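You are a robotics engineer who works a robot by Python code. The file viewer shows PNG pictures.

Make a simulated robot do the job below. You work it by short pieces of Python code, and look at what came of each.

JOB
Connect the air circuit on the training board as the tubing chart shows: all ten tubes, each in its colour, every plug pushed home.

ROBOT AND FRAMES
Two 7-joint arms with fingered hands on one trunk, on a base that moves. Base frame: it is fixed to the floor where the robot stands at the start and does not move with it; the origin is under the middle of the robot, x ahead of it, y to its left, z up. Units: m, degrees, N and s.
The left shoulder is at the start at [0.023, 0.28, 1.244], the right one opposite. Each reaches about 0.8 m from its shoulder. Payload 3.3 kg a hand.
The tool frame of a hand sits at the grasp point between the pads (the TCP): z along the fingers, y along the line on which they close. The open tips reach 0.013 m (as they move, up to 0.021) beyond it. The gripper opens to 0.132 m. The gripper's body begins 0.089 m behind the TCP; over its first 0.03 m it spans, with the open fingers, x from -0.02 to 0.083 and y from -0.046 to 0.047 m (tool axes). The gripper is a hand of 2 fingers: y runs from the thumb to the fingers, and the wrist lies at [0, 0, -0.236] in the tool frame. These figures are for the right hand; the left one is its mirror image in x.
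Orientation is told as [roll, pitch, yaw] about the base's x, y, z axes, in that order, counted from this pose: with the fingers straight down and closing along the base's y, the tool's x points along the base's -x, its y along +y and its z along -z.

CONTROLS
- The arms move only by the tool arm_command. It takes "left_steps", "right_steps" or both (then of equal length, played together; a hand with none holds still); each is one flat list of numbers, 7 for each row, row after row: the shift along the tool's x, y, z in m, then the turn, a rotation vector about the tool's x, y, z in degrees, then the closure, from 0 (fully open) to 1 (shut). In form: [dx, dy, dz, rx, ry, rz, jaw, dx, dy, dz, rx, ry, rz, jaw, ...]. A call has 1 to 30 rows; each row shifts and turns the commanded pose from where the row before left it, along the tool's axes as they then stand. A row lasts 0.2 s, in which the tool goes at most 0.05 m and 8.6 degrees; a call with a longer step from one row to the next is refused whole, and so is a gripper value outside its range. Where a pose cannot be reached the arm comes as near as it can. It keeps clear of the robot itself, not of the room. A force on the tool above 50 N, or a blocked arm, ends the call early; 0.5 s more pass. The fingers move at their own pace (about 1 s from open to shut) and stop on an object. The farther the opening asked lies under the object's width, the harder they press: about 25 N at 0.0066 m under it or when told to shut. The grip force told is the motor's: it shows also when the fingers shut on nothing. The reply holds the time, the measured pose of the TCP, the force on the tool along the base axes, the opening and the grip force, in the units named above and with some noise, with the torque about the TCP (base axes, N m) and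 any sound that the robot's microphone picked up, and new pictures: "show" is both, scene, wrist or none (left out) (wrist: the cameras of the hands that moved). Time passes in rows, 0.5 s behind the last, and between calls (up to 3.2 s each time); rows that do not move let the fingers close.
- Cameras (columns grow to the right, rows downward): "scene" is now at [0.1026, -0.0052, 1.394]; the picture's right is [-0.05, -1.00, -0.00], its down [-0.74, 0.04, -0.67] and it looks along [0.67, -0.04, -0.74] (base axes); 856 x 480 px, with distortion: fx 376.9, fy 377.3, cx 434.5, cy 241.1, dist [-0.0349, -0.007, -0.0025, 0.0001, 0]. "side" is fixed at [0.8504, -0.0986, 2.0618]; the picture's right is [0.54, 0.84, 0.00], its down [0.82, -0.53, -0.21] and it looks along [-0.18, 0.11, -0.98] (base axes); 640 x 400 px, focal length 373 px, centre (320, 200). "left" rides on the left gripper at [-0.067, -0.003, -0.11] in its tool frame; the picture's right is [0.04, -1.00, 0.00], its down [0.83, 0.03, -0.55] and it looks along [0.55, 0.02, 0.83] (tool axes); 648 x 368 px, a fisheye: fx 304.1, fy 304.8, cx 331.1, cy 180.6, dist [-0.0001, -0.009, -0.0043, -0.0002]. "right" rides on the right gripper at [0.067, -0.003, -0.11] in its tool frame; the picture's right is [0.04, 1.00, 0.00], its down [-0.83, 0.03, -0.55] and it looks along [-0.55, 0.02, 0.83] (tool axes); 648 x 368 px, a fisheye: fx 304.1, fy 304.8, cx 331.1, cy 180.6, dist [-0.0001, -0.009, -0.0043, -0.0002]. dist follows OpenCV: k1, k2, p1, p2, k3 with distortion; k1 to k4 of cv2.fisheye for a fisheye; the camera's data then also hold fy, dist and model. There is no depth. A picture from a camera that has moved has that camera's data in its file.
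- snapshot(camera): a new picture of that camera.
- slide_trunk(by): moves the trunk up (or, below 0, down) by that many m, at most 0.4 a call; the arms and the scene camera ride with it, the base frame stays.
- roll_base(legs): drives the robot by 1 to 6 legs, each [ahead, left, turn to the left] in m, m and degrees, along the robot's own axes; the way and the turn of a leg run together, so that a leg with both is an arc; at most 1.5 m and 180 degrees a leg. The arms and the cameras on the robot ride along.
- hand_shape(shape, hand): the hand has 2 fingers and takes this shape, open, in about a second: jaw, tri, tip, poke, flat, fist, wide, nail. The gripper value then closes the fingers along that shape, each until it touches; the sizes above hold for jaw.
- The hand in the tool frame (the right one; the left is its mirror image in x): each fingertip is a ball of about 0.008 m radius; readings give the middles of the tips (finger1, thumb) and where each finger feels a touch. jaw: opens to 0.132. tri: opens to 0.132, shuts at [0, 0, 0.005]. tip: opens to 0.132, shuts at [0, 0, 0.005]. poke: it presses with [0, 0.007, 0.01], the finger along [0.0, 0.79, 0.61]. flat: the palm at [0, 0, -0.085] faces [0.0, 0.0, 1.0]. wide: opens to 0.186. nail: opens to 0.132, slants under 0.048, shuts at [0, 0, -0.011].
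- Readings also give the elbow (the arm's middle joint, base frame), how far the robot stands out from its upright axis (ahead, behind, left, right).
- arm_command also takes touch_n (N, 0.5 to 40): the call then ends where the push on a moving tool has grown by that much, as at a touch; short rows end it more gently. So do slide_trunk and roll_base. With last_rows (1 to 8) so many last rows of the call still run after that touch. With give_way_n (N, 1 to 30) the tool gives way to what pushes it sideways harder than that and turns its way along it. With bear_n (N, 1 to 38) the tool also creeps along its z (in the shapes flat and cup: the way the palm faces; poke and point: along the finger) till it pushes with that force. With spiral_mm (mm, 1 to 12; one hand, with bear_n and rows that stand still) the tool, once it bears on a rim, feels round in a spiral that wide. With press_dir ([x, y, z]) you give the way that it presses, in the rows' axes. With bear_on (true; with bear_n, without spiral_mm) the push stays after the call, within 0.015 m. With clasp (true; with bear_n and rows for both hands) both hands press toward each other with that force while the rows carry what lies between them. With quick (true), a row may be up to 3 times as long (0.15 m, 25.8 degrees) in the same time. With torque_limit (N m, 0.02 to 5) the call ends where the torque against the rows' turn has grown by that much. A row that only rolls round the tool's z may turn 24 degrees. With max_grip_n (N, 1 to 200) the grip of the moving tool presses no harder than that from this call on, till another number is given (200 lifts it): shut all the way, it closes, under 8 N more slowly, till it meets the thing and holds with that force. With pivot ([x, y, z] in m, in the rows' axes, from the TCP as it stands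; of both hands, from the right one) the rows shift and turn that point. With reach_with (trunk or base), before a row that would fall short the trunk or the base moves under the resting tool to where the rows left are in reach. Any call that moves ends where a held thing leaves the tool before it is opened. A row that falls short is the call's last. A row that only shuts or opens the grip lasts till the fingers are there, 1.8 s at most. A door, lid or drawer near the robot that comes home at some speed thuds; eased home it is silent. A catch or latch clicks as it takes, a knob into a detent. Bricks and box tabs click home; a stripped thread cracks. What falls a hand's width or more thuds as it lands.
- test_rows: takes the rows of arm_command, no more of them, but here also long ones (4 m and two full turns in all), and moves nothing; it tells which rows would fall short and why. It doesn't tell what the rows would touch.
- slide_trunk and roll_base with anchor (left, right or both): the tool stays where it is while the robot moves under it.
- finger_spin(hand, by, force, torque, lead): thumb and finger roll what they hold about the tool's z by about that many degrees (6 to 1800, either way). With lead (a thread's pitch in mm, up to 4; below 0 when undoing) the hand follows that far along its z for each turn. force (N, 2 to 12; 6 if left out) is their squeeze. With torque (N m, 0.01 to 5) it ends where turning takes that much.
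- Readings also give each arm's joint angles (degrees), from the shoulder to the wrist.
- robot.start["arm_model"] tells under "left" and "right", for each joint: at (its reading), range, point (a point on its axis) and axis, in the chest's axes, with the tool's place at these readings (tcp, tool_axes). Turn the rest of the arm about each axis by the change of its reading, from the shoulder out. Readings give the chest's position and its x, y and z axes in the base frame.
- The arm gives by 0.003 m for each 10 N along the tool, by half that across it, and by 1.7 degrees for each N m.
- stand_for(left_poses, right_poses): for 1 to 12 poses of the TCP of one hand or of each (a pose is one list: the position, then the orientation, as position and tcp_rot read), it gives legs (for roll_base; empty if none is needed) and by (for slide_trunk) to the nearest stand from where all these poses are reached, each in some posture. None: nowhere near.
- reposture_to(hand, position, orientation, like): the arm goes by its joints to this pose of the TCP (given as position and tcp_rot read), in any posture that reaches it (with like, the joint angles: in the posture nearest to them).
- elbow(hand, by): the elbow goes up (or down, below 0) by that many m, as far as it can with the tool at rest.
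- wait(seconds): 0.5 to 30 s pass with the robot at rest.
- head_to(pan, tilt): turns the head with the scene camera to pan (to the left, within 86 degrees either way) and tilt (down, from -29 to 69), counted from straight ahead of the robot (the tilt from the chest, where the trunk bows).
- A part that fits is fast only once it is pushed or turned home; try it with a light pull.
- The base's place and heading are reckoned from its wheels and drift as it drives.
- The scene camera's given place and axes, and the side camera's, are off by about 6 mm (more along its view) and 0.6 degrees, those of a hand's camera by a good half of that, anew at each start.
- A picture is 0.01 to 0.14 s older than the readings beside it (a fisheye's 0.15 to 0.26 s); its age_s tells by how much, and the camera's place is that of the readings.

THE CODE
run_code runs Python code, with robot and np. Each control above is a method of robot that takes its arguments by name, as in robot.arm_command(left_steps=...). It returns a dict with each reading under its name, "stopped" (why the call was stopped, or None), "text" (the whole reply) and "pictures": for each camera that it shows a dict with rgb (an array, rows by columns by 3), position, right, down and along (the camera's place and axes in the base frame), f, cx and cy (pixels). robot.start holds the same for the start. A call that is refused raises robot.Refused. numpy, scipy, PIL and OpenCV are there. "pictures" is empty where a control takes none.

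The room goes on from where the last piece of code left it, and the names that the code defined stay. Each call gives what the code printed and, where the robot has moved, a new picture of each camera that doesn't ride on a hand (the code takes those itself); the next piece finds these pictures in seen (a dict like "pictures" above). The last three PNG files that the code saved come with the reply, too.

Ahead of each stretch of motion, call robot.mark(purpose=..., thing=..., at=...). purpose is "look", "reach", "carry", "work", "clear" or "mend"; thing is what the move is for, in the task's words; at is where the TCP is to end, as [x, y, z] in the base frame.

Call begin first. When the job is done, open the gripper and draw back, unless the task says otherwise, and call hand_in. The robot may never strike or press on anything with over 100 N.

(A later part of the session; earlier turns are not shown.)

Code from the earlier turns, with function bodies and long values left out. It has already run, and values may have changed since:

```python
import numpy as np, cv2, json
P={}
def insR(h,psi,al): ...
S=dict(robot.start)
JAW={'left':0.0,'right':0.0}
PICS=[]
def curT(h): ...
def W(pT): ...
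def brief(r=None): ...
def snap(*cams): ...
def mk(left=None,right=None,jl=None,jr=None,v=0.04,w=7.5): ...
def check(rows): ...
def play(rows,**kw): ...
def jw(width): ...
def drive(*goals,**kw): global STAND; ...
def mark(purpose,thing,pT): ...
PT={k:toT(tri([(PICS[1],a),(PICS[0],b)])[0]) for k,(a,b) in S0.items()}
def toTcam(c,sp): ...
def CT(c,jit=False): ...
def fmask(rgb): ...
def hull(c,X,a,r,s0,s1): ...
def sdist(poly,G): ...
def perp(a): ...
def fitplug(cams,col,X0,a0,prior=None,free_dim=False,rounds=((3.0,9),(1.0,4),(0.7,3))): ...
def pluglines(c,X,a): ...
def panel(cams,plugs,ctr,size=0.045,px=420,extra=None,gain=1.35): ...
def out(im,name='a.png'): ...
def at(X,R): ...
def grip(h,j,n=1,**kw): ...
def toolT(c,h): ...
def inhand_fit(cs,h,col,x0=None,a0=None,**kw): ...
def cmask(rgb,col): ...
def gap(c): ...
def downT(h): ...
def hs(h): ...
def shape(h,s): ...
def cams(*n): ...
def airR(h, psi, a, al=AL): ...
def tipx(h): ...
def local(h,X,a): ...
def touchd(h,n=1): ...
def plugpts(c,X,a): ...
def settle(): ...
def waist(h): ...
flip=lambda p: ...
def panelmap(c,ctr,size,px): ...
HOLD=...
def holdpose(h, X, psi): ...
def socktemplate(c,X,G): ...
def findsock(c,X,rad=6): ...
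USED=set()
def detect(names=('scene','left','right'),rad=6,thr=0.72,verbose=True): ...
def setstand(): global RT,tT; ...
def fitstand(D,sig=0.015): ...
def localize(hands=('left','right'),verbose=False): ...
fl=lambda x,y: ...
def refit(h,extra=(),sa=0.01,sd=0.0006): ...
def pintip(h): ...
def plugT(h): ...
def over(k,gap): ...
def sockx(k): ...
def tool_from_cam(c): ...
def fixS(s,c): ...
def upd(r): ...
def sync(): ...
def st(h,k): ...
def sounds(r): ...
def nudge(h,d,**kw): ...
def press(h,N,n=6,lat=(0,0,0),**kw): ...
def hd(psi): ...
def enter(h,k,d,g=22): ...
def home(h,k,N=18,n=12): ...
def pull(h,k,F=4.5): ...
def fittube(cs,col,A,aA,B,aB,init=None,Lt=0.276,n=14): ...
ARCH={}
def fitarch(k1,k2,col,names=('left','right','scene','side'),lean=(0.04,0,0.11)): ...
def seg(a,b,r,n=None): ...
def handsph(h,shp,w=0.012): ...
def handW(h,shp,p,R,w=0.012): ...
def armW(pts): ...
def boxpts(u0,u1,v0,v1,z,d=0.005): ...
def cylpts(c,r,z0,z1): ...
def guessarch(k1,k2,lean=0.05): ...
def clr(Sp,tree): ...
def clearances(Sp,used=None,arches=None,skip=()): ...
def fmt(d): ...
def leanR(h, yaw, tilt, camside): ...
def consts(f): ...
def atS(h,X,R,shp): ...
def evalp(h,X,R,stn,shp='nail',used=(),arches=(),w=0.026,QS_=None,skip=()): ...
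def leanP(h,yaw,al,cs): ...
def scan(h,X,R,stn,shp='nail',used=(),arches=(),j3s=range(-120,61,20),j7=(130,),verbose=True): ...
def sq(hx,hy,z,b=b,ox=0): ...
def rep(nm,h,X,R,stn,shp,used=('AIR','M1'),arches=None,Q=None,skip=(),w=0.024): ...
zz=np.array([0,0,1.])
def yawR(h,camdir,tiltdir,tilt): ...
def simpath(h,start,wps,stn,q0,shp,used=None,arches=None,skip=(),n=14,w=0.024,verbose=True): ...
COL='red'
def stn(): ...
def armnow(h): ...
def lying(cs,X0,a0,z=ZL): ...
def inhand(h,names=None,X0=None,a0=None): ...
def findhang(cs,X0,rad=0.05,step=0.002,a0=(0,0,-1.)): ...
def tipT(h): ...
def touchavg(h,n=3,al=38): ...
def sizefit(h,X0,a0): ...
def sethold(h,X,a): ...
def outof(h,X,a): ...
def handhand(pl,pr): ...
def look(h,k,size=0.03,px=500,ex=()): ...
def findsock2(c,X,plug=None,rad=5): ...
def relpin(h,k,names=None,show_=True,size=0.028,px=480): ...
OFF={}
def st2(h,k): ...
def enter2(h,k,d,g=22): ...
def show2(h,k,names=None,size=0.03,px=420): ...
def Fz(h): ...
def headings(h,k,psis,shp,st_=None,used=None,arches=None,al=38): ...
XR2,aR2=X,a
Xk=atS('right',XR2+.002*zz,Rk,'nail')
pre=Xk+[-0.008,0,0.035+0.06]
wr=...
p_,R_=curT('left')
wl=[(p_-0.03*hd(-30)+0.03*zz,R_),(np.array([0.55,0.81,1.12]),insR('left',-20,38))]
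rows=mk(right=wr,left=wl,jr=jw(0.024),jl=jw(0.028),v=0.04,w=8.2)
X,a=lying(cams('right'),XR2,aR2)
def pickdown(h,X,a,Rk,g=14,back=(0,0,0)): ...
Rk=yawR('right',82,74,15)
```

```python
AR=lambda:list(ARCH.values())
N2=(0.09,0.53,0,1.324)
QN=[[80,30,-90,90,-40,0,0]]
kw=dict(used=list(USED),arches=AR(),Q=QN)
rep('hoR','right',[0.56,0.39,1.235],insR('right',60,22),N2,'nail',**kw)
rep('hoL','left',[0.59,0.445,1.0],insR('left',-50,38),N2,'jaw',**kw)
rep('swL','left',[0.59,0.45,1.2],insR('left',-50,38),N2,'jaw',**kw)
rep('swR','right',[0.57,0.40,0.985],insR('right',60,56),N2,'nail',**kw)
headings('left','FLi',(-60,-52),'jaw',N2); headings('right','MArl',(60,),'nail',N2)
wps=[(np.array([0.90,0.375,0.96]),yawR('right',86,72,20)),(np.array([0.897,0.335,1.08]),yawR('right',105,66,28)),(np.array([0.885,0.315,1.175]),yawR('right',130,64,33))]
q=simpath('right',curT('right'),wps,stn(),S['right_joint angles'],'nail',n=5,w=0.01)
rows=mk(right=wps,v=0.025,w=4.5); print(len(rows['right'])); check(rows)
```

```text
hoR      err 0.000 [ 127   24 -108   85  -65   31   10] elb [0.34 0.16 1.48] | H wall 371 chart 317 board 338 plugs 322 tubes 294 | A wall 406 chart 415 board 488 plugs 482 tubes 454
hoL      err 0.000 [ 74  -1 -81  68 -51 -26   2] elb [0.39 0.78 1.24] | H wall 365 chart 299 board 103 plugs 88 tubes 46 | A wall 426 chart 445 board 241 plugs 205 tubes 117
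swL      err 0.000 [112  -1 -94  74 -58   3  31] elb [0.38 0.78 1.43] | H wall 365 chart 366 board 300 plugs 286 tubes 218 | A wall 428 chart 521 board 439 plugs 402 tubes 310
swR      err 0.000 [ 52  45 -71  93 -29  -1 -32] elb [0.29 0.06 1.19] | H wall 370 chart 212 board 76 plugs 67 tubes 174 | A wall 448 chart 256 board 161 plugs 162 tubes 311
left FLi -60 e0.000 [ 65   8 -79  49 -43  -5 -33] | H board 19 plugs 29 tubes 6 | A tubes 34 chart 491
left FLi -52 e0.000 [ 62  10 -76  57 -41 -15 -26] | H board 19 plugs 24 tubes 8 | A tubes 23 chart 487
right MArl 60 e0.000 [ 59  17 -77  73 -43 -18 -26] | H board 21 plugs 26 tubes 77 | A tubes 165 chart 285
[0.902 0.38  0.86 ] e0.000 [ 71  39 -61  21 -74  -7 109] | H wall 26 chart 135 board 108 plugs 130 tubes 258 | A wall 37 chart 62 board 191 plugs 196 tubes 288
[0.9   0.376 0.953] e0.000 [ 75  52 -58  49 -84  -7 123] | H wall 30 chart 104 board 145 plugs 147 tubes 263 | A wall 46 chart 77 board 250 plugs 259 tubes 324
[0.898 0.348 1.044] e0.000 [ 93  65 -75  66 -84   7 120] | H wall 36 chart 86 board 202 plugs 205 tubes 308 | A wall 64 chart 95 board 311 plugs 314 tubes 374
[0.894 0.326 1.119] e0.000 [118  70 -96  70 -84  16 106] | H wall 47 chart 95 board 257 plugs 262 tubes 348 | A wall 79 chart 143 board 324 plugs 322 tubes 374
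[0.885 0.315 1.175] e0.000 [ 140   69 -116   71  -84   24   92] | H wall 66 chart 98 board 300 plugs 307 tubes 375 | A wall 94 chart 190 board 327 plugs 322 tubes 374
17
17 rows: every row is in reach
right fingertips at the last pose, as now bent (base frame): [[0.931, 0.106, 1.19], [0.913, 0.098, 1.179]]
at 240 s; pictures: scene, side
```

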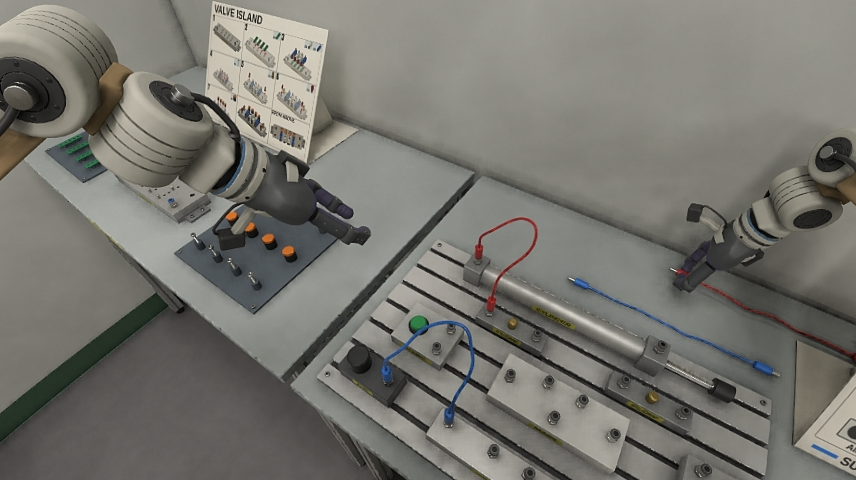

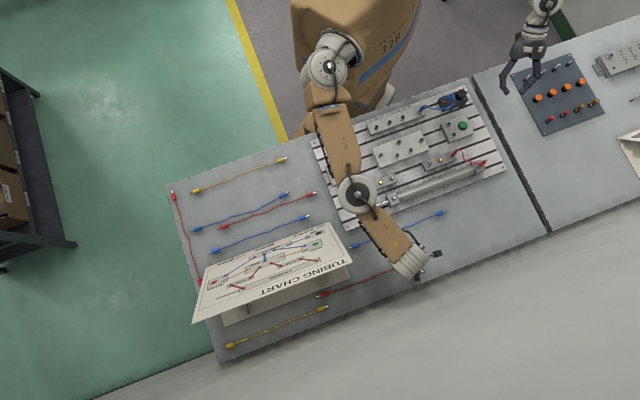

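```python
def holding(h): return S[h+'_grip_width']>0.004 and S[h+'_touch'] is not None and not S.get('stopped')
mark('carry','red tube',(0.56,0.39,1.235))
play(rows); hs('right')
if holding('right'):
    upd(robot.slide_trunk(by=0.06))
    wr=[(np.array([0.835,0.42,1.24]),yawR('right',175,72,29)),(np.array([0.78,0.52,1.24]),yawR('right',225,84,25))]
    rows=mk(right=wr,v=0.028,w=7); check(rows); play(rows); hs('right')
if holding('right'):
    drive((0.09,0.53,0)); settle(); snap('scene','side','left','right'); localize(); brief(); hs('right')
```

```text
right t 244.4 w 0.007 g 13.9 tips [[0.0002, 0.0101, -0.0114], [0.0003, -0.013, -0.0124]] touch [[-0.0003, 0.0049, -0.0097], [-0.0007, -0.0069, -0.0102]] F [0.5, 0.2, -0.1] T [0.8852 0.3151 1.1737]
15 rows: every row is in reach
right fingertips at the last pose, as now bent (base frame): [[0.863, 0.333, 1.254], [0.875, 0.315, 1.249]]
right t 251.0 w 0.0067 g 13.9 tips [[0.0002, 0.0101, -0.0114], [0.0004, -0.0118, -0.0123]] touch [[-0.0006, 0.0043, -0.0096], [0.0009, -0.0076, -0.0087]] F [-1.1, -0.4, -0.4] T [0.7809 0.5218 1.2408]
base [0.093 0.528 0.397] None
scene inliers 13 of 13 shift [3.1 8. ] 0.9
with hands [-0.3  0.1] 0.02
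t 257.5 stopped: None
left T [0.5523 0.6032 1.1194] z [ 0.34 -0.51 -0.79] F [0.3, 0.8, 0.8] w 0.0269 g 0.1 q [ 77  29 -58 105 -80 -15  11]
right T [0.5689 0.2317 1.2422] z [ 0.29  0.31 -0.91] F [-0.4, -0.1, -0.7] w 0.0067 g 14.2 q [ 136   44 -118   88  -68   33   42]
right t 257.5 w 0.0067 g 14.2 tips [[0.0002, 0.0101, -0.0114], [0.0004, -0.0118, -0.0123]] touch [[-0.0003, 0.0049, -0.0091], [0.0012, -0.0069, -0.0089]] F [0.13, 0.02, -0.07] T [0.5689 0.2317 1.2422]
at 260 s; pictures: scene, side
```

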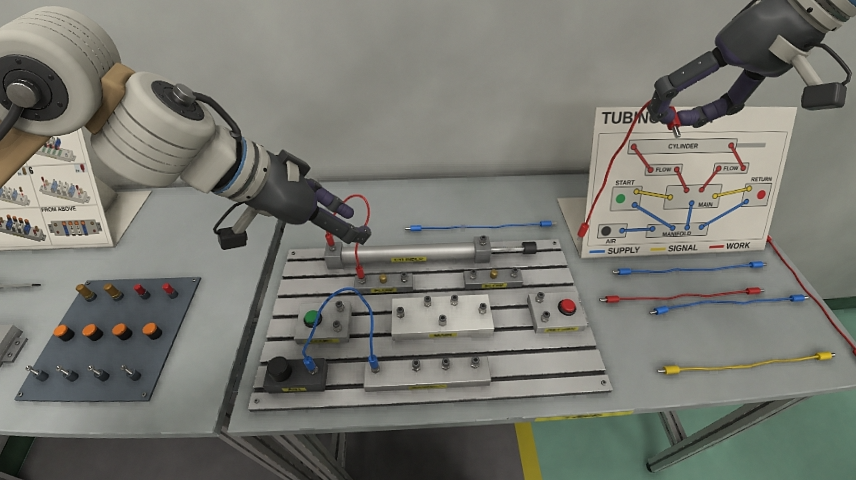

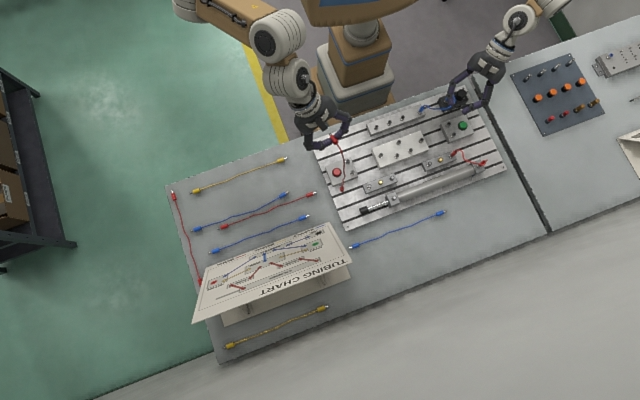

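```python
wr=[(np.array([0.56,0.38,1.245]),insR('right',60,22))]
wl=[(np.array([0.555,0.54,1.06]),insR('left',-52,38)),(np.array([0.558,0.482,1.012]),insR('left',-50,38))]
q=simpath('left',curT('left'),wl,stn(),S['left_joint angles'],'jaw',n=3,w=0.028,arches=AR())
rows=mk(right=wr,left=wl,v=0.018,w=5); print(len(rows['right'])); check(rows)
mark('carry','red tube',wr[-1][0])
play(rows); upd(robot.wait(seconds=1.0)); snap('left','right','scene'); hs('right')
cs=cams('left','right','scene')
Xh,ah=findhang(cs,np.array([0.60,0.44,1.0])); print(Xh,ah)
out(panel(cs,[(Xh,ah)],Xh,size=0.04,px=360))
```

```text
[0.552 0.603 1.119] e0.000 [ 83  31 -67 106 -73 -12  13] | H wall 394 chart 479 board 220 plugs 193 tubes 91 | A wall 452 chart 623 board 327 plugs 309 tubes 237
[0.555 0.544 1.064] e0.000 [ 78  21 -73 100 -67 -24  15] | H wall 395 chart 413 board 164 plugs 147 tubes 76 | A wall 452 chart 558 board 278 plugs 254 tubes 171
[0.558 0.482 1.012] e0.000 [ 70   9 -75  87 -60 -33   9] | H wall 394 chart 344 board 112 plugs 95 tubes 37 | A wall 446 chart 491 board 243 plugs 208 tubes 122
12
12 rows: every row is in reach
left fingertips at the last pose, as now bent (base frame): [[0.63, 0.334, 1.008], [0.669, 0.355, 1.008]]
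right fingertips at the last pose, as now bent (base frame): [[0.617, 0.252, 1.253], [0.633, 0.237, 1.254]]
right t 266.0 w 0.0058 g 14.1 tips [[0.0002, 0.0101, -0.0114], [0.0004, -0.0118, -0.0123]] touch [[0.0, 0.004, -0.0076], [0.0015, -0.0069, -0.0089]] F [0.16, 0.02, -0.23] T [0.5604 0.3788 1.2425]
[0.6005 0.4322 1.006 ] [-0.0302  0.008  -0.9995]
at 266 s; pictures: scene, side, a.png
```

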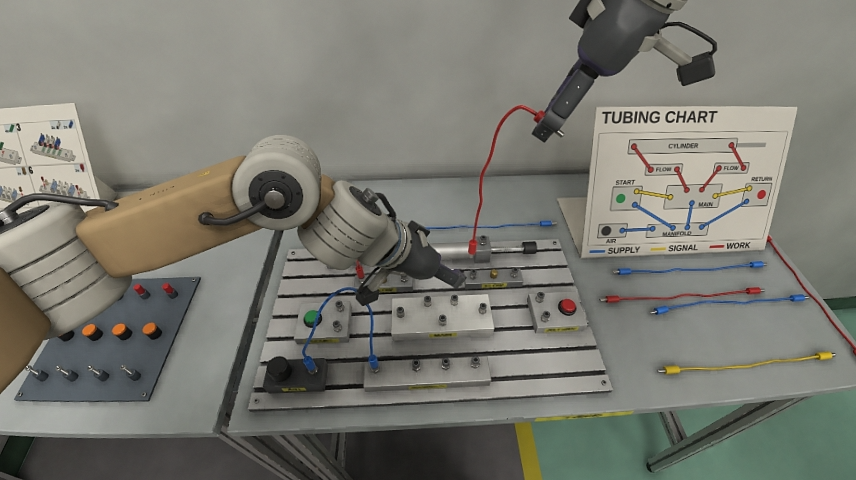

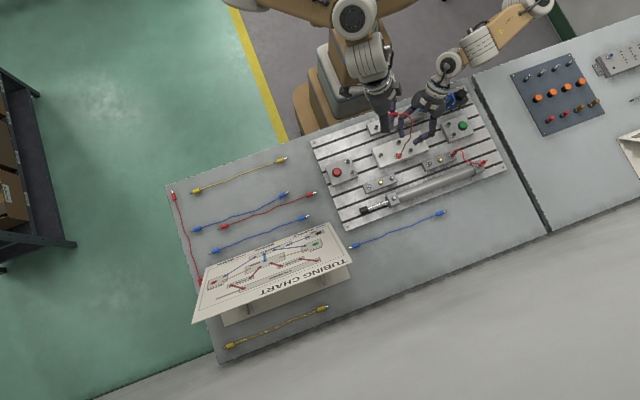

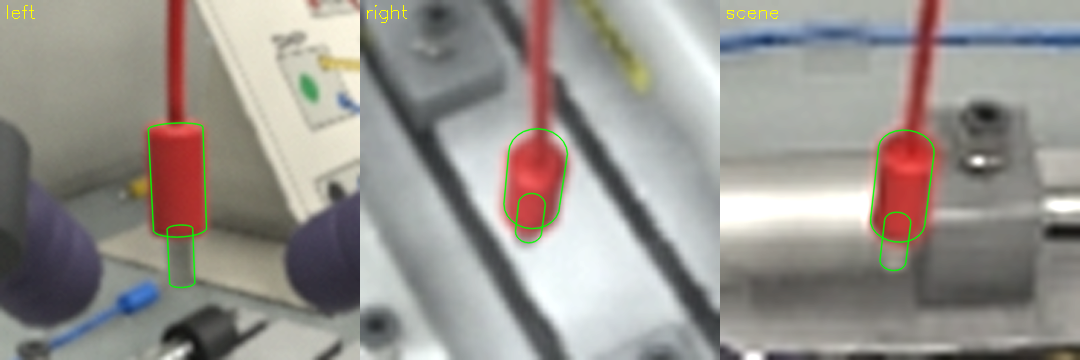

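```python
TGT={('left','red'):-1.9,('right','red'):0.0}
LOG=[]
def airgrasp(h,psi,X,a,others,g=16,close=True,first=0.03,al=38):
    shp=S[h+'_shape']; Rg,n=airR(h,psi,a,al); Xg=atS(h,X,Rg,shp)-0.001*a
    mark('reach','free plug of the %s tube'%COL,Xg)
    p0=curT(h)[0]; wp=[(Xg-0.013*n,Rg),(Xg-0.002*n,Rg)]
    if (Xg-p0)@n>first+0.015: wp=[(Xg-first*n,Rg)]+wp
    play(mk(**{h:wp,'j'+h[0]:jw(0.021)},v=0.016,w=6)); settle(); snap(h,*others)
    Xm,am=fitplug(cams(h,*others),COL,X,a)[:2]; om=outof(h,Xm,am)
    Xs,as_=sizefit(h,Xm,am); o=outof(h,Xs,as_)
    print('multi out %.1f | size out %.1f along %.1f side %.1f'%(om[0],*o[:3])); local(h,Xm,am)
    im=panel(cams(h,*others),[(Xs,as_)],Xs,size=0.035,px=340,extra=tipx(h)); out(im)
    if not close: return Xs,as_
    e=o[0]-TGT[(h,COL)]
    if abs(e)>7 or abs(o[2])>3.5: print('NOT CLOSED'); return Xs,as_
    dl=np.clip(o[1]-1.0,-4,4)
    if abs(e)>0.5 or abs(dl)>2:
        nudge(h,1e-3*(e*o[3]+dl*as_+(o[2]+0.3)*curT(h)[1][:,1]*0.5)); snap(h)
        Xs,as_=sizefit(h,Xm,am); o=outof(h,Xs,as_); print('after nudge: out %.1f along %.1f side %.1f'%o[:3])
        if abs(o[0]-TGT[(h,COL)])>1.5: print('NOT CLOSED'); return Xs,as_
    grip(h,1.0,n=2,max_grip_n=g); m=touchavg(h,2,al); snap(h,*others)
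    Xs,as_=sizefit(h,Xm,am); oc=outof(h,Xs,as_); print('closed: out %.1f along %.1f side %.1f'%oc[:3])
    LOG.append((h,COL,shp,round(om[0],1),round(o[0],1),round(oc[0],1),round(m,1))); sethold(h,Xs,as_)
    return Xs,as_
Xs,as_=airgrasp('left',-50,Xh,ah,('right','scene'))
```

```text
multi out 2.5 | size out -2.1 along 0.2 side -0.3
left plug vs tips mm: out 2.5 along 1.6 side -0.0 | alpha 41.5 side -0.1
left touch out [[-0.1, 0.6], [-0.5, 1.3]] mean 0.3 apart 22.9 g 16.2
closed: out 0.3 along 0.6 side -0.2
left HOLD [-0.0004  0.0009  0.005 ] [-0.662 -0.005  0.75 ]
at 271 s; pictures: scene, side, a.png
```

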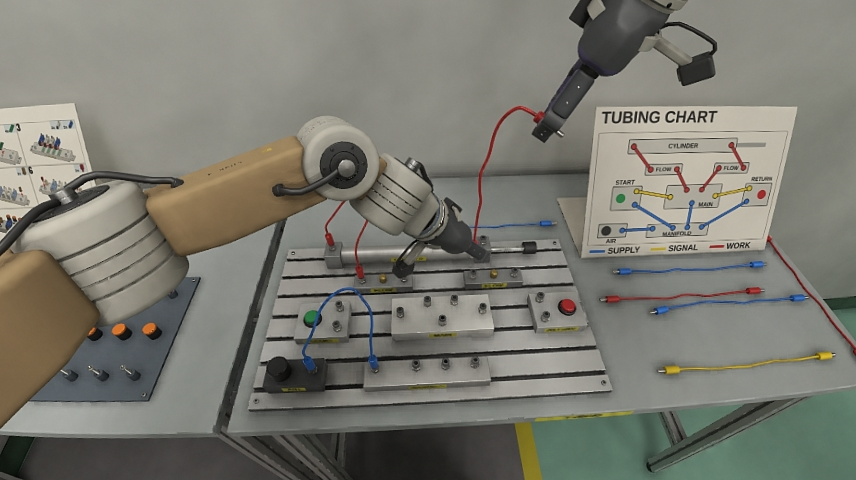

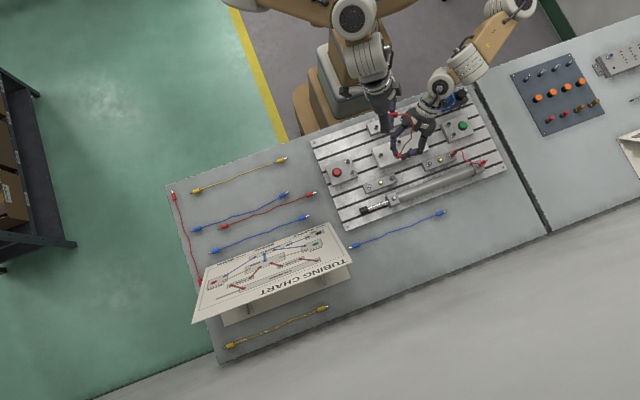

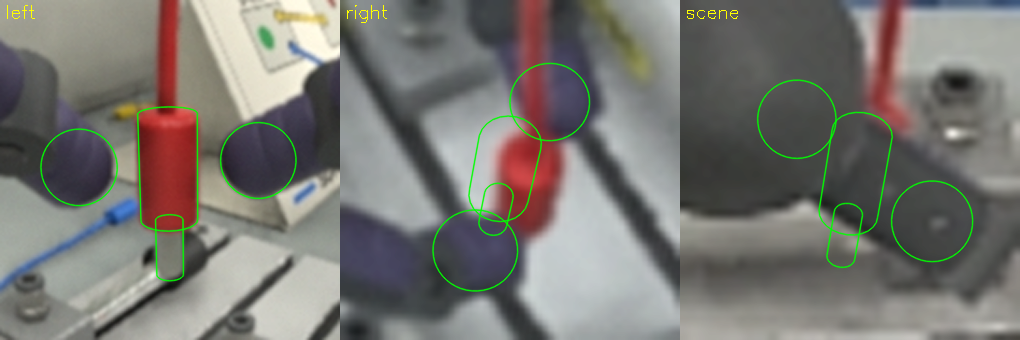

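```python
def setalpha(h,al):
    sx=1 if h=='right' else -1; a=HOLD[h][1]
    HOLD[h]=(HOLD[h][0],np.array([sx*np.sin(np.radians(al)),a[1],np.cos(np.radians(al))])/np.sqrt(1+a[1]**2))
setalpha('left',39)
def swap(hB,XB,psiB,psiA,zA=None,dist=0.062,drop=0.203):
    hA='right' if hB=='left' else 'left'
    XB=np.array(XB,float); XA=XB-dist*hd(psiA)-drop*zz
    B0=plugT(hB)[0]; A0=tipT(hA)
    mB=(B0+XB)/2+0.04*hd(psiA); mA=(A0+XA)/2-0.035*hd(psiA)
    RA1=insR(hA,psiA,28); RA2=insR(hA,psiA,38)
    w={hB:[holdpose(hB,mB,psiB),holdpose(hB,XB,psiB)],hA:[(atS(hA,mA,RA1,'nail'),RA1),(atS(hA,XA,RA2,'nail'),RA2)]}
    print('hh',[round(handhand(w['left'][i],w['right'][i]),3) for i in (0,1)])
    rows=mk(v=0.025,w=5,**w); check(rows)
    mark('carry',COL+' tube',w[hB][-1][0]); play(rows); touchavg(hB,1); hs(hA)
    if not holding(hB): print('NOT OPENED'); return None
    mark('reach','second plug of the %s tube'%COL,XA)
    grip(hA,jw(0.032),n=1); upd(robot.wait(seconds=1.0)); snap('left','right','scene','side')
    Xh,ah=findhang(cams(hA,'scene'),tipT(hA)+0.015*hd(psiA)-0.01*zz,rad=0.04); print(Xh,ah,'tips',tipT(hA))
    out(panel(cams(hA,'scene',hB),[(Xh,ah)],Xh,size=0.04,px=340))
    return Xh,ah
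Xh,ah=swap('left',(0.60,0.445,1.205),-50,60)
```

```text
hh [np.float64(0.096), np.float64(0.108)]
13 rows: every row is in reach
left fingertips at the last pose, as now bent (base frame): [[0.672, 0.297, 1.205], [0.693, 0.309, 1.206]]
right fingertips at the last pose, as now bent (base frame): [[0.63, 0.267, 1.002], [0.647, 0.251, 1.003]]
left touch out [[1.2, 1.4]] mean 1.3 apart 22.9 g 7.2
right t 273.8 w 0.0047 g 6.2 tips [[0.0001, 0.0098, -0.0095], [0.0002, -0.0126, -0.011]] touch [[0.0001, 0.0051, -0.0082], [0.0012, -0.0074, -0.0074]] F [0.3, 0.2, 0.1] T [0.5699 0.4    0.993 ]
[0.5715 0.4005 1.0003] [ 0.2317  0.0487 -0.9716] tips [0.5675 0.3936 1.0019]
at 277 s; pictures: scene, side, a.png
```

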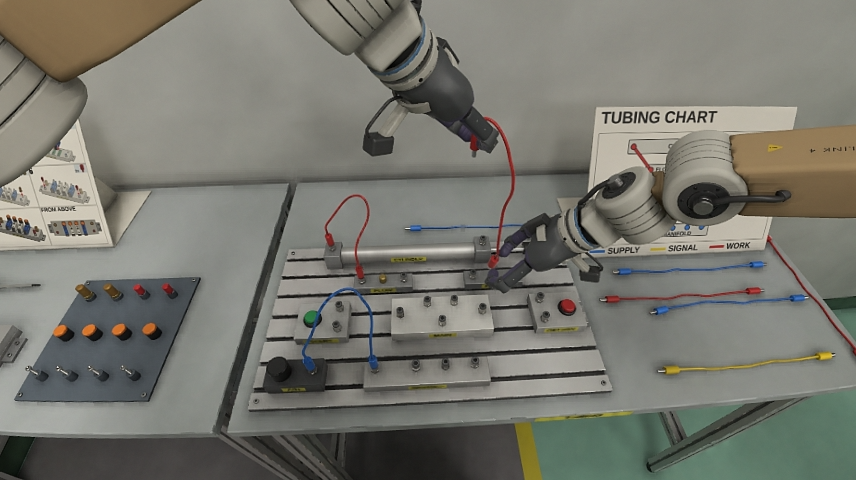

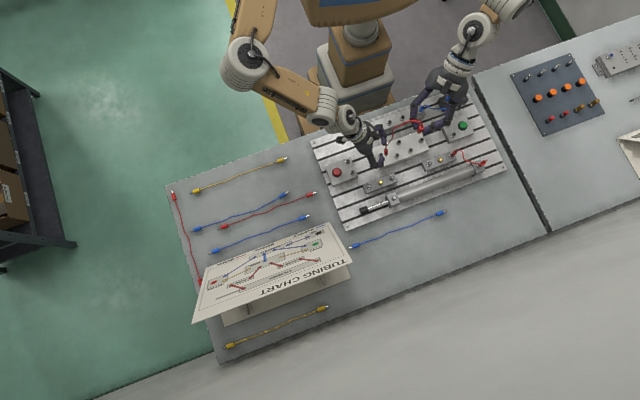

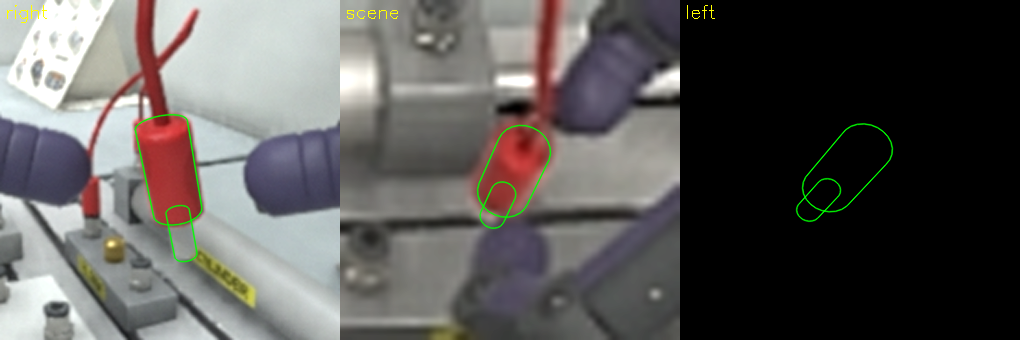

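```python
last=None
def tout(h,s,al=38):
    sx=1 if h=='right' else -1
    nn=np.array([-sx*np.cos(np.radians(al)),0,np.sin(np.radians(al))]); aa=np.array([sx*np.sin(np.radians(al)),0,np.cos(np.radians(al))])
    t=s.get(h+'_touch')
    if t is None or any(x is None for x in t): return 'none'
    d=np.array(t,float)-np.array(s[h+'_fingertips'],float)
    return 'out %s al %s apart %.1f g %.1f'%((d@nn*1e3).round(1),(d@aa*1e3).round(1),(s[h+'_fingertips'][0][1]-s[h+'_fingertips'][1][1])*1e3,s[h+'_finger_force'])
for p in PICS[82:158]:
    s=p['S']
    if last is not None and abs(s['time']-last)<1.5: continue
    last=s['time']; print(p['id'],s['time'],'L',tout('left',s),'| R',tout('right',s))
print('now',tout('left',S))
X_,a_=plugT('left'); Xs,as_=sizefit('left',X_,a_); local('left',Xs,as_)
local('left',*fitplug(cams('left','scene'),COL,X_,a_)[:2])
out(panel(cams('left','scene'),[(Xs,as_)],Xs,size=0.03,px=450,extra=tipx('left')))
```

```text
82 62.3 L out [0.  0.3] al [ 0.5 -0.5] apart 23.2 g 16.4 | R out [0.5 1.1] al [ 1.  -0.4] apart 23.0 g 14.2
85 66.7 L out [-0.1  0.3] al [ 0.2 -0.4] apart 23.2 g 16.5 | R out [0.8 0.5] al [ 1.  -0.2] apart 23.0 g 13.8
89 69.9 L out [-0.1  1.1] al [ 0.5 -0.2] apart 23.2 g 16.2 | R none
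97 73.2 L out [0.1 0.9] al [0.6 0.4] apart 23.2 g 15.9 | R none
100 74.9 L out [0.2 0.7] al [-0.4 -0.3] apart 23.2 g 16.3 | R none
106 82.3 L out [-0.   0.2] al [0.1 0.7] apart 22.1 g 15.9 | R out [ 0.3 -1.4] al [ 0.8 -0.8] apart 24.1 g 15.9
111 85.5 L out [-0.5 -0.3] al [ 0.5 -0.3] apart 22.1 g 15.8 | R out [ 0.7 -0.6] al [ 0.2 -1.3] apart 24.1 g 16.1
117 88.2 L out [-0.  -0.3] al [-0.5  0.1] apart 22.1 g 16.1 | R out [ 1.2 -0.5] al [1.9 1.6] apart 24.1 g 22.0
120 89.8 L out [-0.1 -0.1] al [-0.3  0.7] apart 22.1 g 15.3 | R out [ 0.2 -0.1] al [1.4 2.9] apart 24.1 g 22.4
123 91.6 L out [-0.3  0.3] al [0.5 0.8] apart 22.1 g 16.0 | R out [-0. -1.] al [3.7 2.7] apart 24.1 g 22.2
128 95.4 L out [-0.   0.4] al [ 0.6 -0.2] apart 22.7 g 16.4 | R out [1.3 1.1] al [2.8 2.1] apart 22.7 g 22.5
130 97.7 L out [-0.7  0.4] al [-0.2 -0.2] apart 22.7 g 15.9 | R out [0.9 2. ] al [2.7 2.5] apart 23.1 g 21.7
132 101.0 L out [-0.2  0.4] al [ 0.3 -0.2] apart 22.7 g 16.2 | R none
135 103.5 L out [-0.2 -0.5] al [ 0.  -0.2] apart 22.1 g 22.1 | R none
137 106.0 L out [ 0.4 -0. ] al [ 1.  -1.1] apart 23.3 g 21.8 | R none
139 108.4 L out [ 0.4 -1. ] al [ 1.3 -0.8] apart 23.3 g 22.0 | R none
141 110.6 L out [-0.2 -0.6] al [ 1.5 -0.9] apart 23.3 g 22.1 | R none
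145 113.4 L out [ 0.2 -0.5] al [ 1.6 -0.6] apart 23.3 g 22.3 | R none
149 117.3 L out [-0.7 -0.5] al [ 0.1 -0.9] apart 21.9 g 21.9 | R none
151 120.0 L out [ 0.3 -0.8] al [-0.2 -0.9] apart 21.9 g 21.8 | R none
153 122.7 L out [-0.1 -0.9] al [-0.4 -1. ] apart 23.0 g 22.1 | R none
157 124.8 L out [0.6 0.7] al [ 0.6 -0.4] apart 21.2 g 22.1 | R none
now out [2.  1.8] al [-0.3 -0.4] apart 22.9 g 7.1
left plug vs tips mm: out 1.8 along 1.4 side -0.3 | alpha 38.9 side -0.6
left plug vs tips mm: out -2.3 along -0.5 side -0.6 | alpha 23.4 side -0.7
at 277 s; pictures: a.png
```

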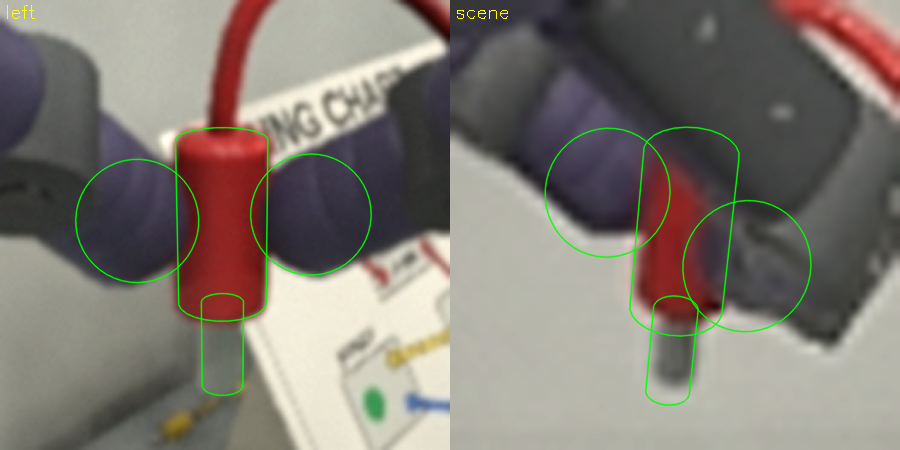

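```python
Xs,as_=airgrasp('right',60,Xh,ah,('scene',)); touchavg('left',1)
```

```text
multi out 2.5 | size out 1.1 along 3.7 side 0.4
right plug vs tips mm: out 2.5 along 4.2 side 0.5 | alpha 37.6 side 0.8
after nudge: out 1.2 along 1.6 side 0.3
right touch out [[3.2, 4.0], [4.0, 4.2]] mean 3.9 apart 24.8 g 14.4
closed: out 1.4 along -0.1 side 0.0
right HOLD [-0.0008 -0.0009 -0.0108] [ 0.601 -0.011  0.799]
left touch out [[1.3, 1.5]] mean 1.4 apart 22.9 g 7.4
at 281 s; pictures: scene, side, a.png
```

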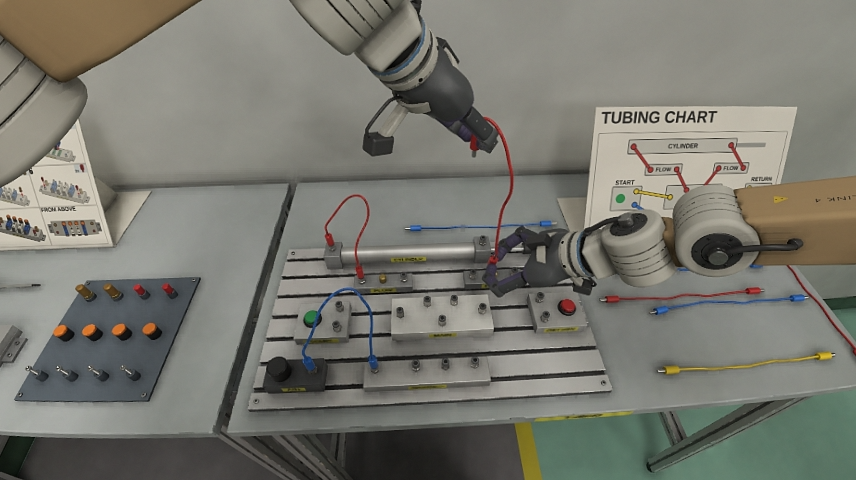

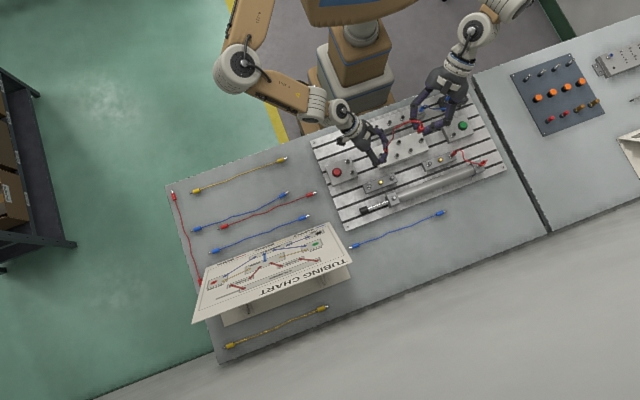

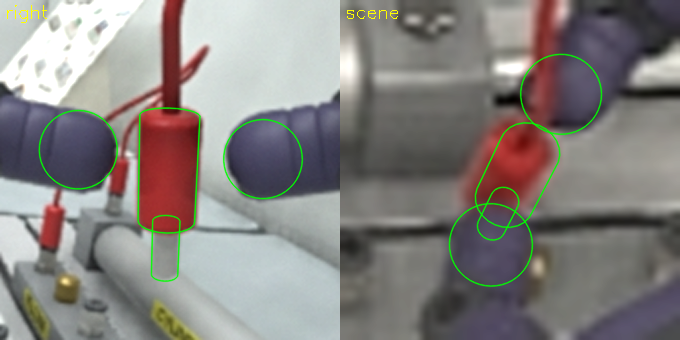

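```python
def trifit(names,X0,a0):
    A=np.zeros((3,3)); b=np.zeros(3)
    for nm in names:
        c=CT(P[nm]); X,_=fitplug([c],COL,X0,a0,prior=lambda X,a:(a-a0)/0.003)[:2]
        d=X-c['position']; dist=np.linalg.norm(d); d/=dist; M=(np.eye(3)-np.outer(d,d))/dist**2
        A+=M; b+=M@X
    return np.linalg.solve(A,b),a0
print('closed tri',np.round(outof('right',*trifit(('right','scene'),Xs,as_))[:3],1))
o=outof('right',Xs,as_); p_,R_=curT('right')
mark('mend','second plug of the red tube',p_+0.0035*o[3])
play(mk(right=[(p_+0.0035*o[3],R_)],jr=jw(0.018),v=0.002)); settle(); snap('right','scene')
Xm,am=fitplug(cams('right','scene'),COL,Xs,as_)[:2]; local('right',Xm,am)
print('size',np.round(outof('right',*sizefit('right',Xm,am))[:3],1))
Xt,_=trifit(('right','scene'),Xm,am); print('tri',np.round(outof('right',Xt,am)[:3],1))
out(panel(cams('right','scene'),[(Xt,am)],Xt,size=0.03,px=450,extra=tipx('right')))
```

```text
closed tri [3.6 0.6 0. ]
right plug vs tips mm: out 0.2 along 3.8 side -0.7 | alpha 36.3 side 1.2
size [-0.6  3.5 -0.7]
tri [-0.   3.7 -0.8]
at 284 s; pictures: scene, side, a.png
```

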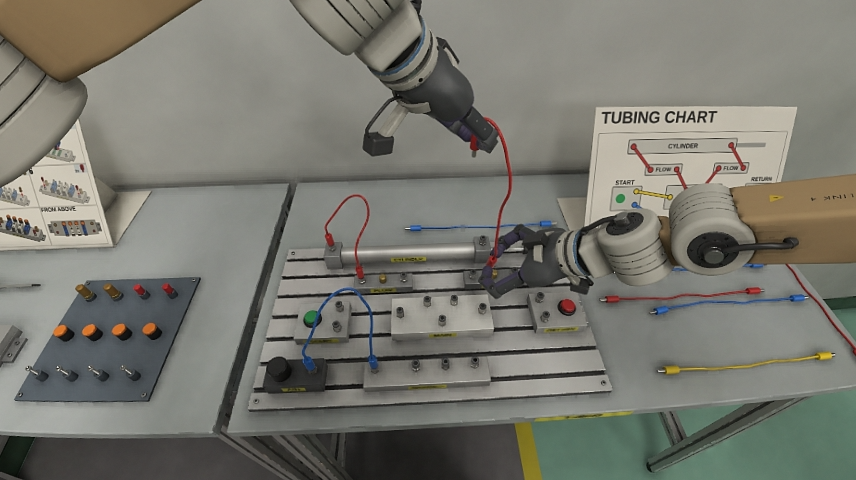

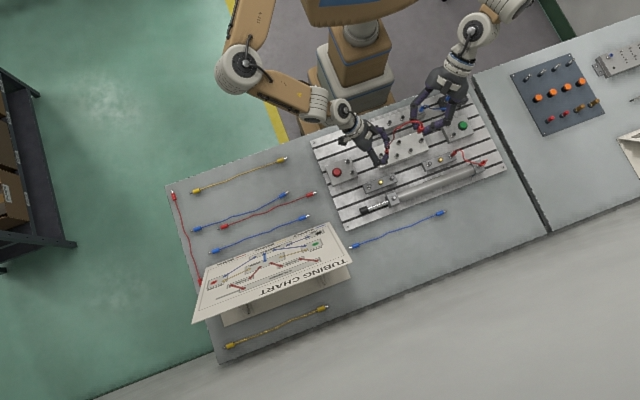

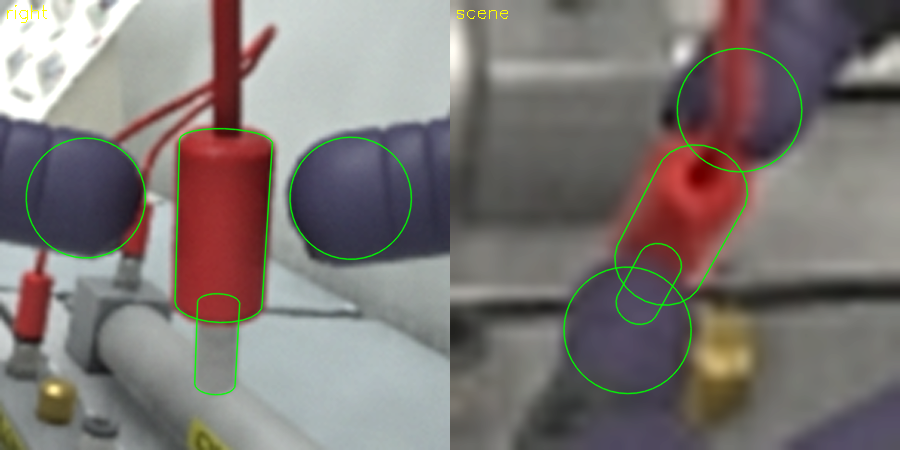

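```python
o=outof('right',Xt,am)
nudge('right',0.0009*o[3]+0.0022*am); snap('right','scene')
Xt,_=trifit(('right','scene'),Xm,am); print('tri',np.round(outof('right',Xt,am)[:3],1),'size',np.round(outof('right',*sizefit('right',Xm,am))[:3],1))
grip('right',1.0,n=2,max_grip_n=16); touchavg('right',2); snap('right','scene')
Xt,_=trifit(('right','scene'),Xm,am); print('tri',np.round(outof('right',Xt,am)[:3],1),'size',np.round(outof('right',*sizefit('right',Xm,am))[:3],1))
sethold('right',Xt,am); print(tout('right',S),'|',tout('left',S))
```

```text
tri [-1.5  2.3 -0.7] size [-1.   2.6 -0.6]
right touch out [[-0.4, 0.8], [-0.4, 0.4]] mean 0.1 apart 24.4 g 16.4
tri [-1.5  1.5 -0.5] size [-2.1  1.3 -0.4]
right HOLD [ 0.0019 -0.0013 -0.0114] [0.591 0.024 0.807]
out [-0.4  0.4] al [1.6 2.8] apart 24.4 g 16.4 | out [1.3 1.6] al [ 0.7 -0.4] apart 22.9 g 7.6
at 286 s; pictures: scene, side
```

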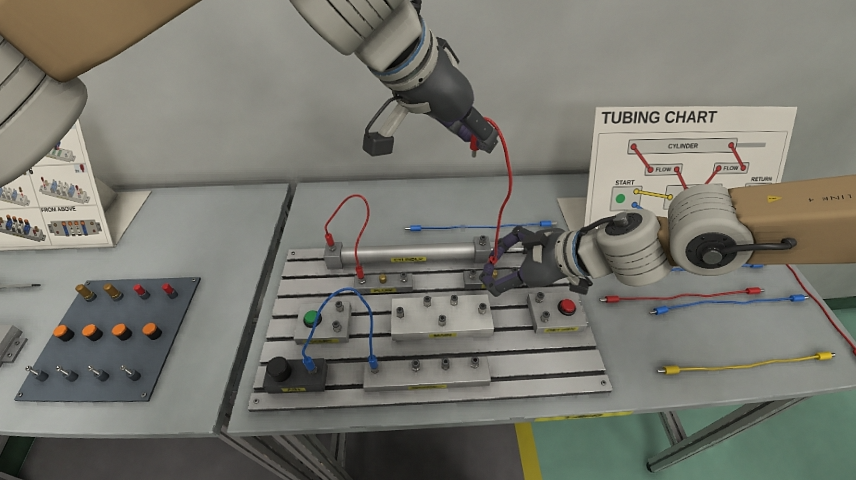

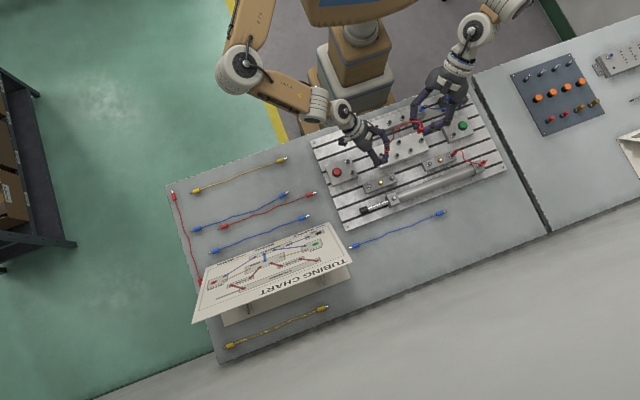

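```python
def campos(h,p,R): return p+R@np.array([0.067 if h=='right' else -0.067,-0.003,-0.11])
def vis(ho,po,hi,pi,k):
    """clearance of the observer's lines of sight to the socket and plug"""
    C=campos(ho,*po); Sp=[handW(ho,S[ho+'_shape'],*po,0.022 if JAW[ho]<1 else 0.012)]
    Sp[0]=Sp[0][np.linalg.norm(Sp[0][:,:3]-C,axis=1)>0.06]
    if JAW[ho]==1:
        X=po[0]+po[1]@HOLD[ho][0]; Sp.append(np.array([[*(X+[0,0,-s]),r] for s,r in ((-0.008,0.006),(0,0.006),(0.008,0.006),(0.015,0.003),(0.022,0.003))]))
    Sp=np.vstack(Sp); o=[]
    for dz in (0,0.012,0.022):
        T_=PT[k]+dz*zz; d=T_-C; L_=np.linalg.norm(d); d/=L_; w=Sp[:,:3]-C; t=np.clip(w@d,0,L_)
        o.append((np.linalg.norm(w-t[:,None]*d,axis=1)-Sp[:,3]).min()*1e3)
    ax=po[1]@np.array([-0.55 if ho=='right' else 0.55,0.02,0.83]); dn=po[1]@np.array([-0.83 if ho=='right' else 0.83,0.03,-0.55])
    d=PT[k]-C; L_=np.linalg.norm(d); d/=L_
    print('vis',np.round(o),'dist %.2f bearing %.0f off-axis %.0f vert %.0f'%(L_,np.degrees(np.arctan2(d[1],d[0])),np.degrees(np.arccos(d@ax)),np.degrees(np.arcsin(d@dn))))
setalpha('left',33)
wl=[holdpose('left',(0.63,0.50,1.06),-54),holdpose('left',(0.634,0.545,0.975),-55),holdpose('left',over('FLi',0.016),-55)]
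wr=[holdpose('right',(0.555,0.44,1.0),60),holdpose('right',(0.555,0.47,0.995),60)]
vis('right',wr[-1],'left',wl[-1],'FLi'); print('hh',handhand(wl[-1],wr[-1]))
q=simpath('left',curT('left'),wl,stn(),S['left_joint angles'],'jaw',n=5,w=0.012,arches=AR(),skip=('FLi',))
rows=mk(right=wr,left=wl,v=0.024,w=5); check(rows)
```

```text
vis [12. 11. 10.] dist 0.26 bearing 53 off-axis 15 vert -13
hh 0.06196945028216518
[0.6   0.448 1.21 ] e0.000 [103  -2 -75  66 -72  -8  19] | H wall 357 chart 357 board 304 plugs 293 tubes 223 | A wall 418 chart 516 board 395 plugs 382 tubes 313
[0.618 0.47  1.142] e0.000 [ 95   0 -77  63 -68  -8   9] | H wall 336 chart 344 board 234 plugs 227 tubes 161 | A wall 390 chart 487 board 356 plugs 345 tubes 252
[0.628 0.498 1.075] e0.000 [ 87   2 -78  60 -65 -10  -1] | H wall 323 chart 345 board 167 plugs 164 tubes 99 | A wall 370 chart 473 board 317 plugs 295 tubes 191
[0.633 0.535 1.011] e0.000 [ 78   8 -76  61 -61 -13 -11] | H wall 317 chart 364 board 104 plugs 105 tubes 35 | A wall 363 chart 483 board 256 plugs 232 tubes 129
[0.632 0.552 0.941] e0.000 [ 69   9 -75  56 -53 -14 -22] | H wall 318 chart 371 board 44 plugs 50 tubes 7 | A wall 364 chart 482 board 184 plugs 166 tubes 65
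14 rows: every row is in reach
left fingertips at the last pose, as now bent (base frame): [[0.724, 0.394, 0.935], [0.745, 0.404, 0.936]]
right fingertips at the last pose, as now bent (base frame): [[0.633, 0.346, 0.997], [0.651, 0.33, 0.998]]
at 286 s; pictures: scene, side
```

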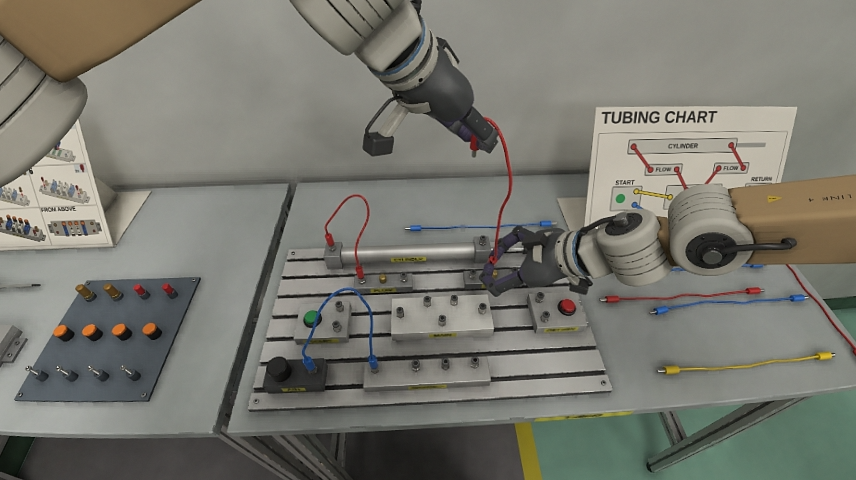

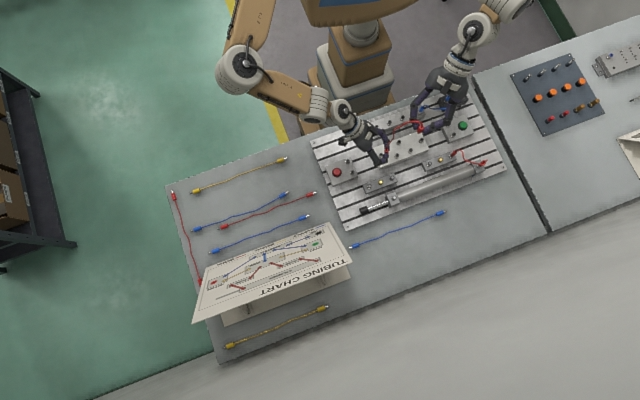

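```python
mark('carry','red tube',wl[-1][0])
play(rows); settle(); snap('left','right','scene','side'); localize(); print(tout('left',S),'|',tout('right',S))
X_,a_=plugT('left'); Xs,as_=sizefit('left',X_,a_); local('left',Xs,as_)
Xm,am=fitplug(cams('left','right'),COL,X_,a_)[:2]; local('left',Xm,am); print(am)
out(panel(cams('left','right','scene'),[(Xm,am)],PT['FLi']+0.02*zz,size=0.04,px=480,extra=sockx('FLi')))
```

```text
scene inliers 9 of 9 shift [ 0.4 -0. ] 0.02
with hands [ 0.2 -0.4] -0.0
out [ 1.6 -0.2] al [ 0.5 -0.4] apart 24.4 g 7.1 | out [0.  0.6] al [2.  2.9] apart 24.4 g 16.3
left plug vs tips mm: out 1.1 along 1.2 side 0.2 | alpha 33.8 side 1.0
left plug vs tips mm: out 2.7 along 1.7 side 0.3 | alpha 36.5 side 2.5
[-0.0697  0.019  -0.9974]
at 291 s; pictures: scene, side, a.png
```

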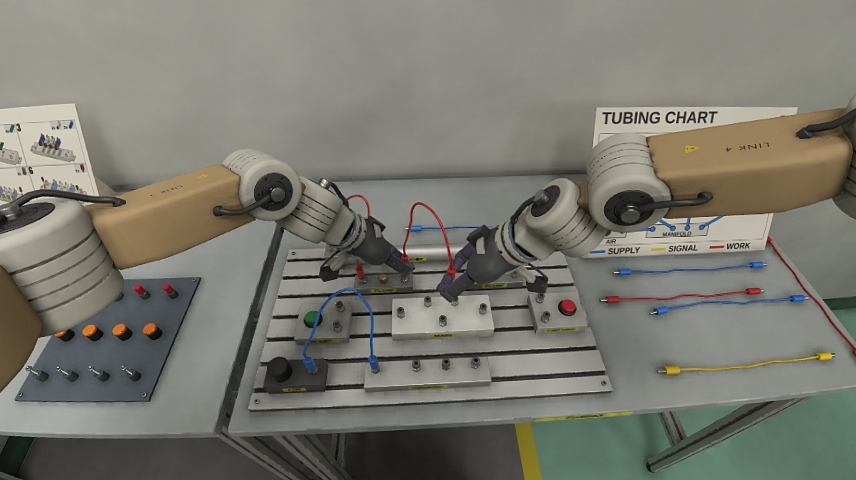

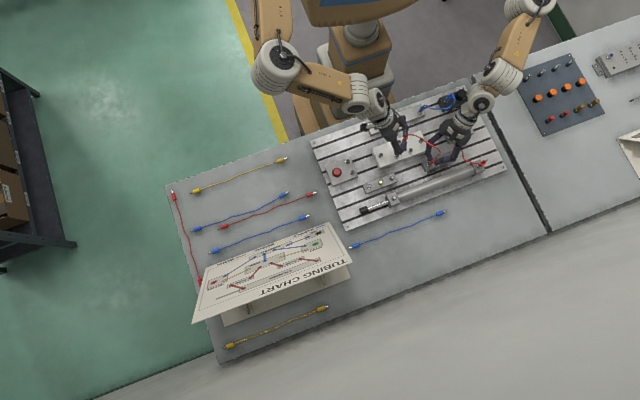

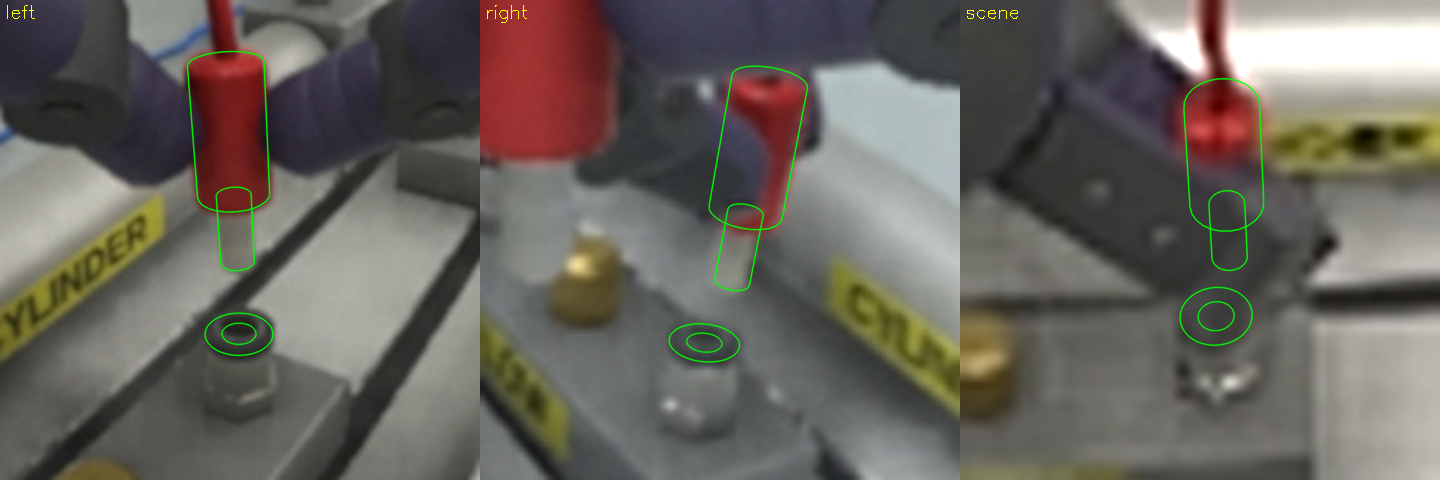

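```python
sethold('left',Xm,am)
d=relpin('left','FLi',show_=False); OFF[('left','FLi')]=d-(pintip('left')-PT['FLi'])
tgt=holdpose('left',over('FLi',0.004)-OFF[('left','FLi')],-55)
play(mk(left=[tgt],v=0.006,w=2)); settle(); snap('left','right')
Xm,am=fitplug(cams('left','right'),COL,*plugT('left'))[:2]; local('left',Xm,am); sethold('left',Xm,am)
d=relpin('left','FLi')
```

```text
left HOLD [0.0015 0.0006 0.0082] [-0.595  0.043  0.803]
  left score 0.85 sock shift [ 0.6 -0.6  1. ] lateral -0.1 up 11.5 bearing -59
  right score 0.89 sock shift [0.3 0.6 1.1] lateral 4.2 up 18.5 bearing 53
left FLi pin-socket [ 1.7 -1.7 14.6] +- [0.3 0.5 0.5] model [ 2.1 -3.  13.1] axis [-0.07   0.019 -0.997]
left plug vs tips mm: out 3.1 along 1.6 side 0.3 | alpha 37.3 side 2.2
left HOLD [0.0019 0.0006 0.0084] [-0.605  0.038  0.795]
  left score 0.84 sock shift [-0.9 -0.7  0.2] lateral 0.8 up 0.9 bearing -58
  right score 0.59 sock shift [-2.1  1.  -0.7] lateral 2.5 up 9.0 bearing 54
left FLi pin-socket [-0.5 -0.7  1.1] +- [0.7 1.1 0.9] model [-1.3 -1.4  1.3] axis [-0.011  0.01  -1.   ]
at 293 s; pictures: scene, side, a.png
```

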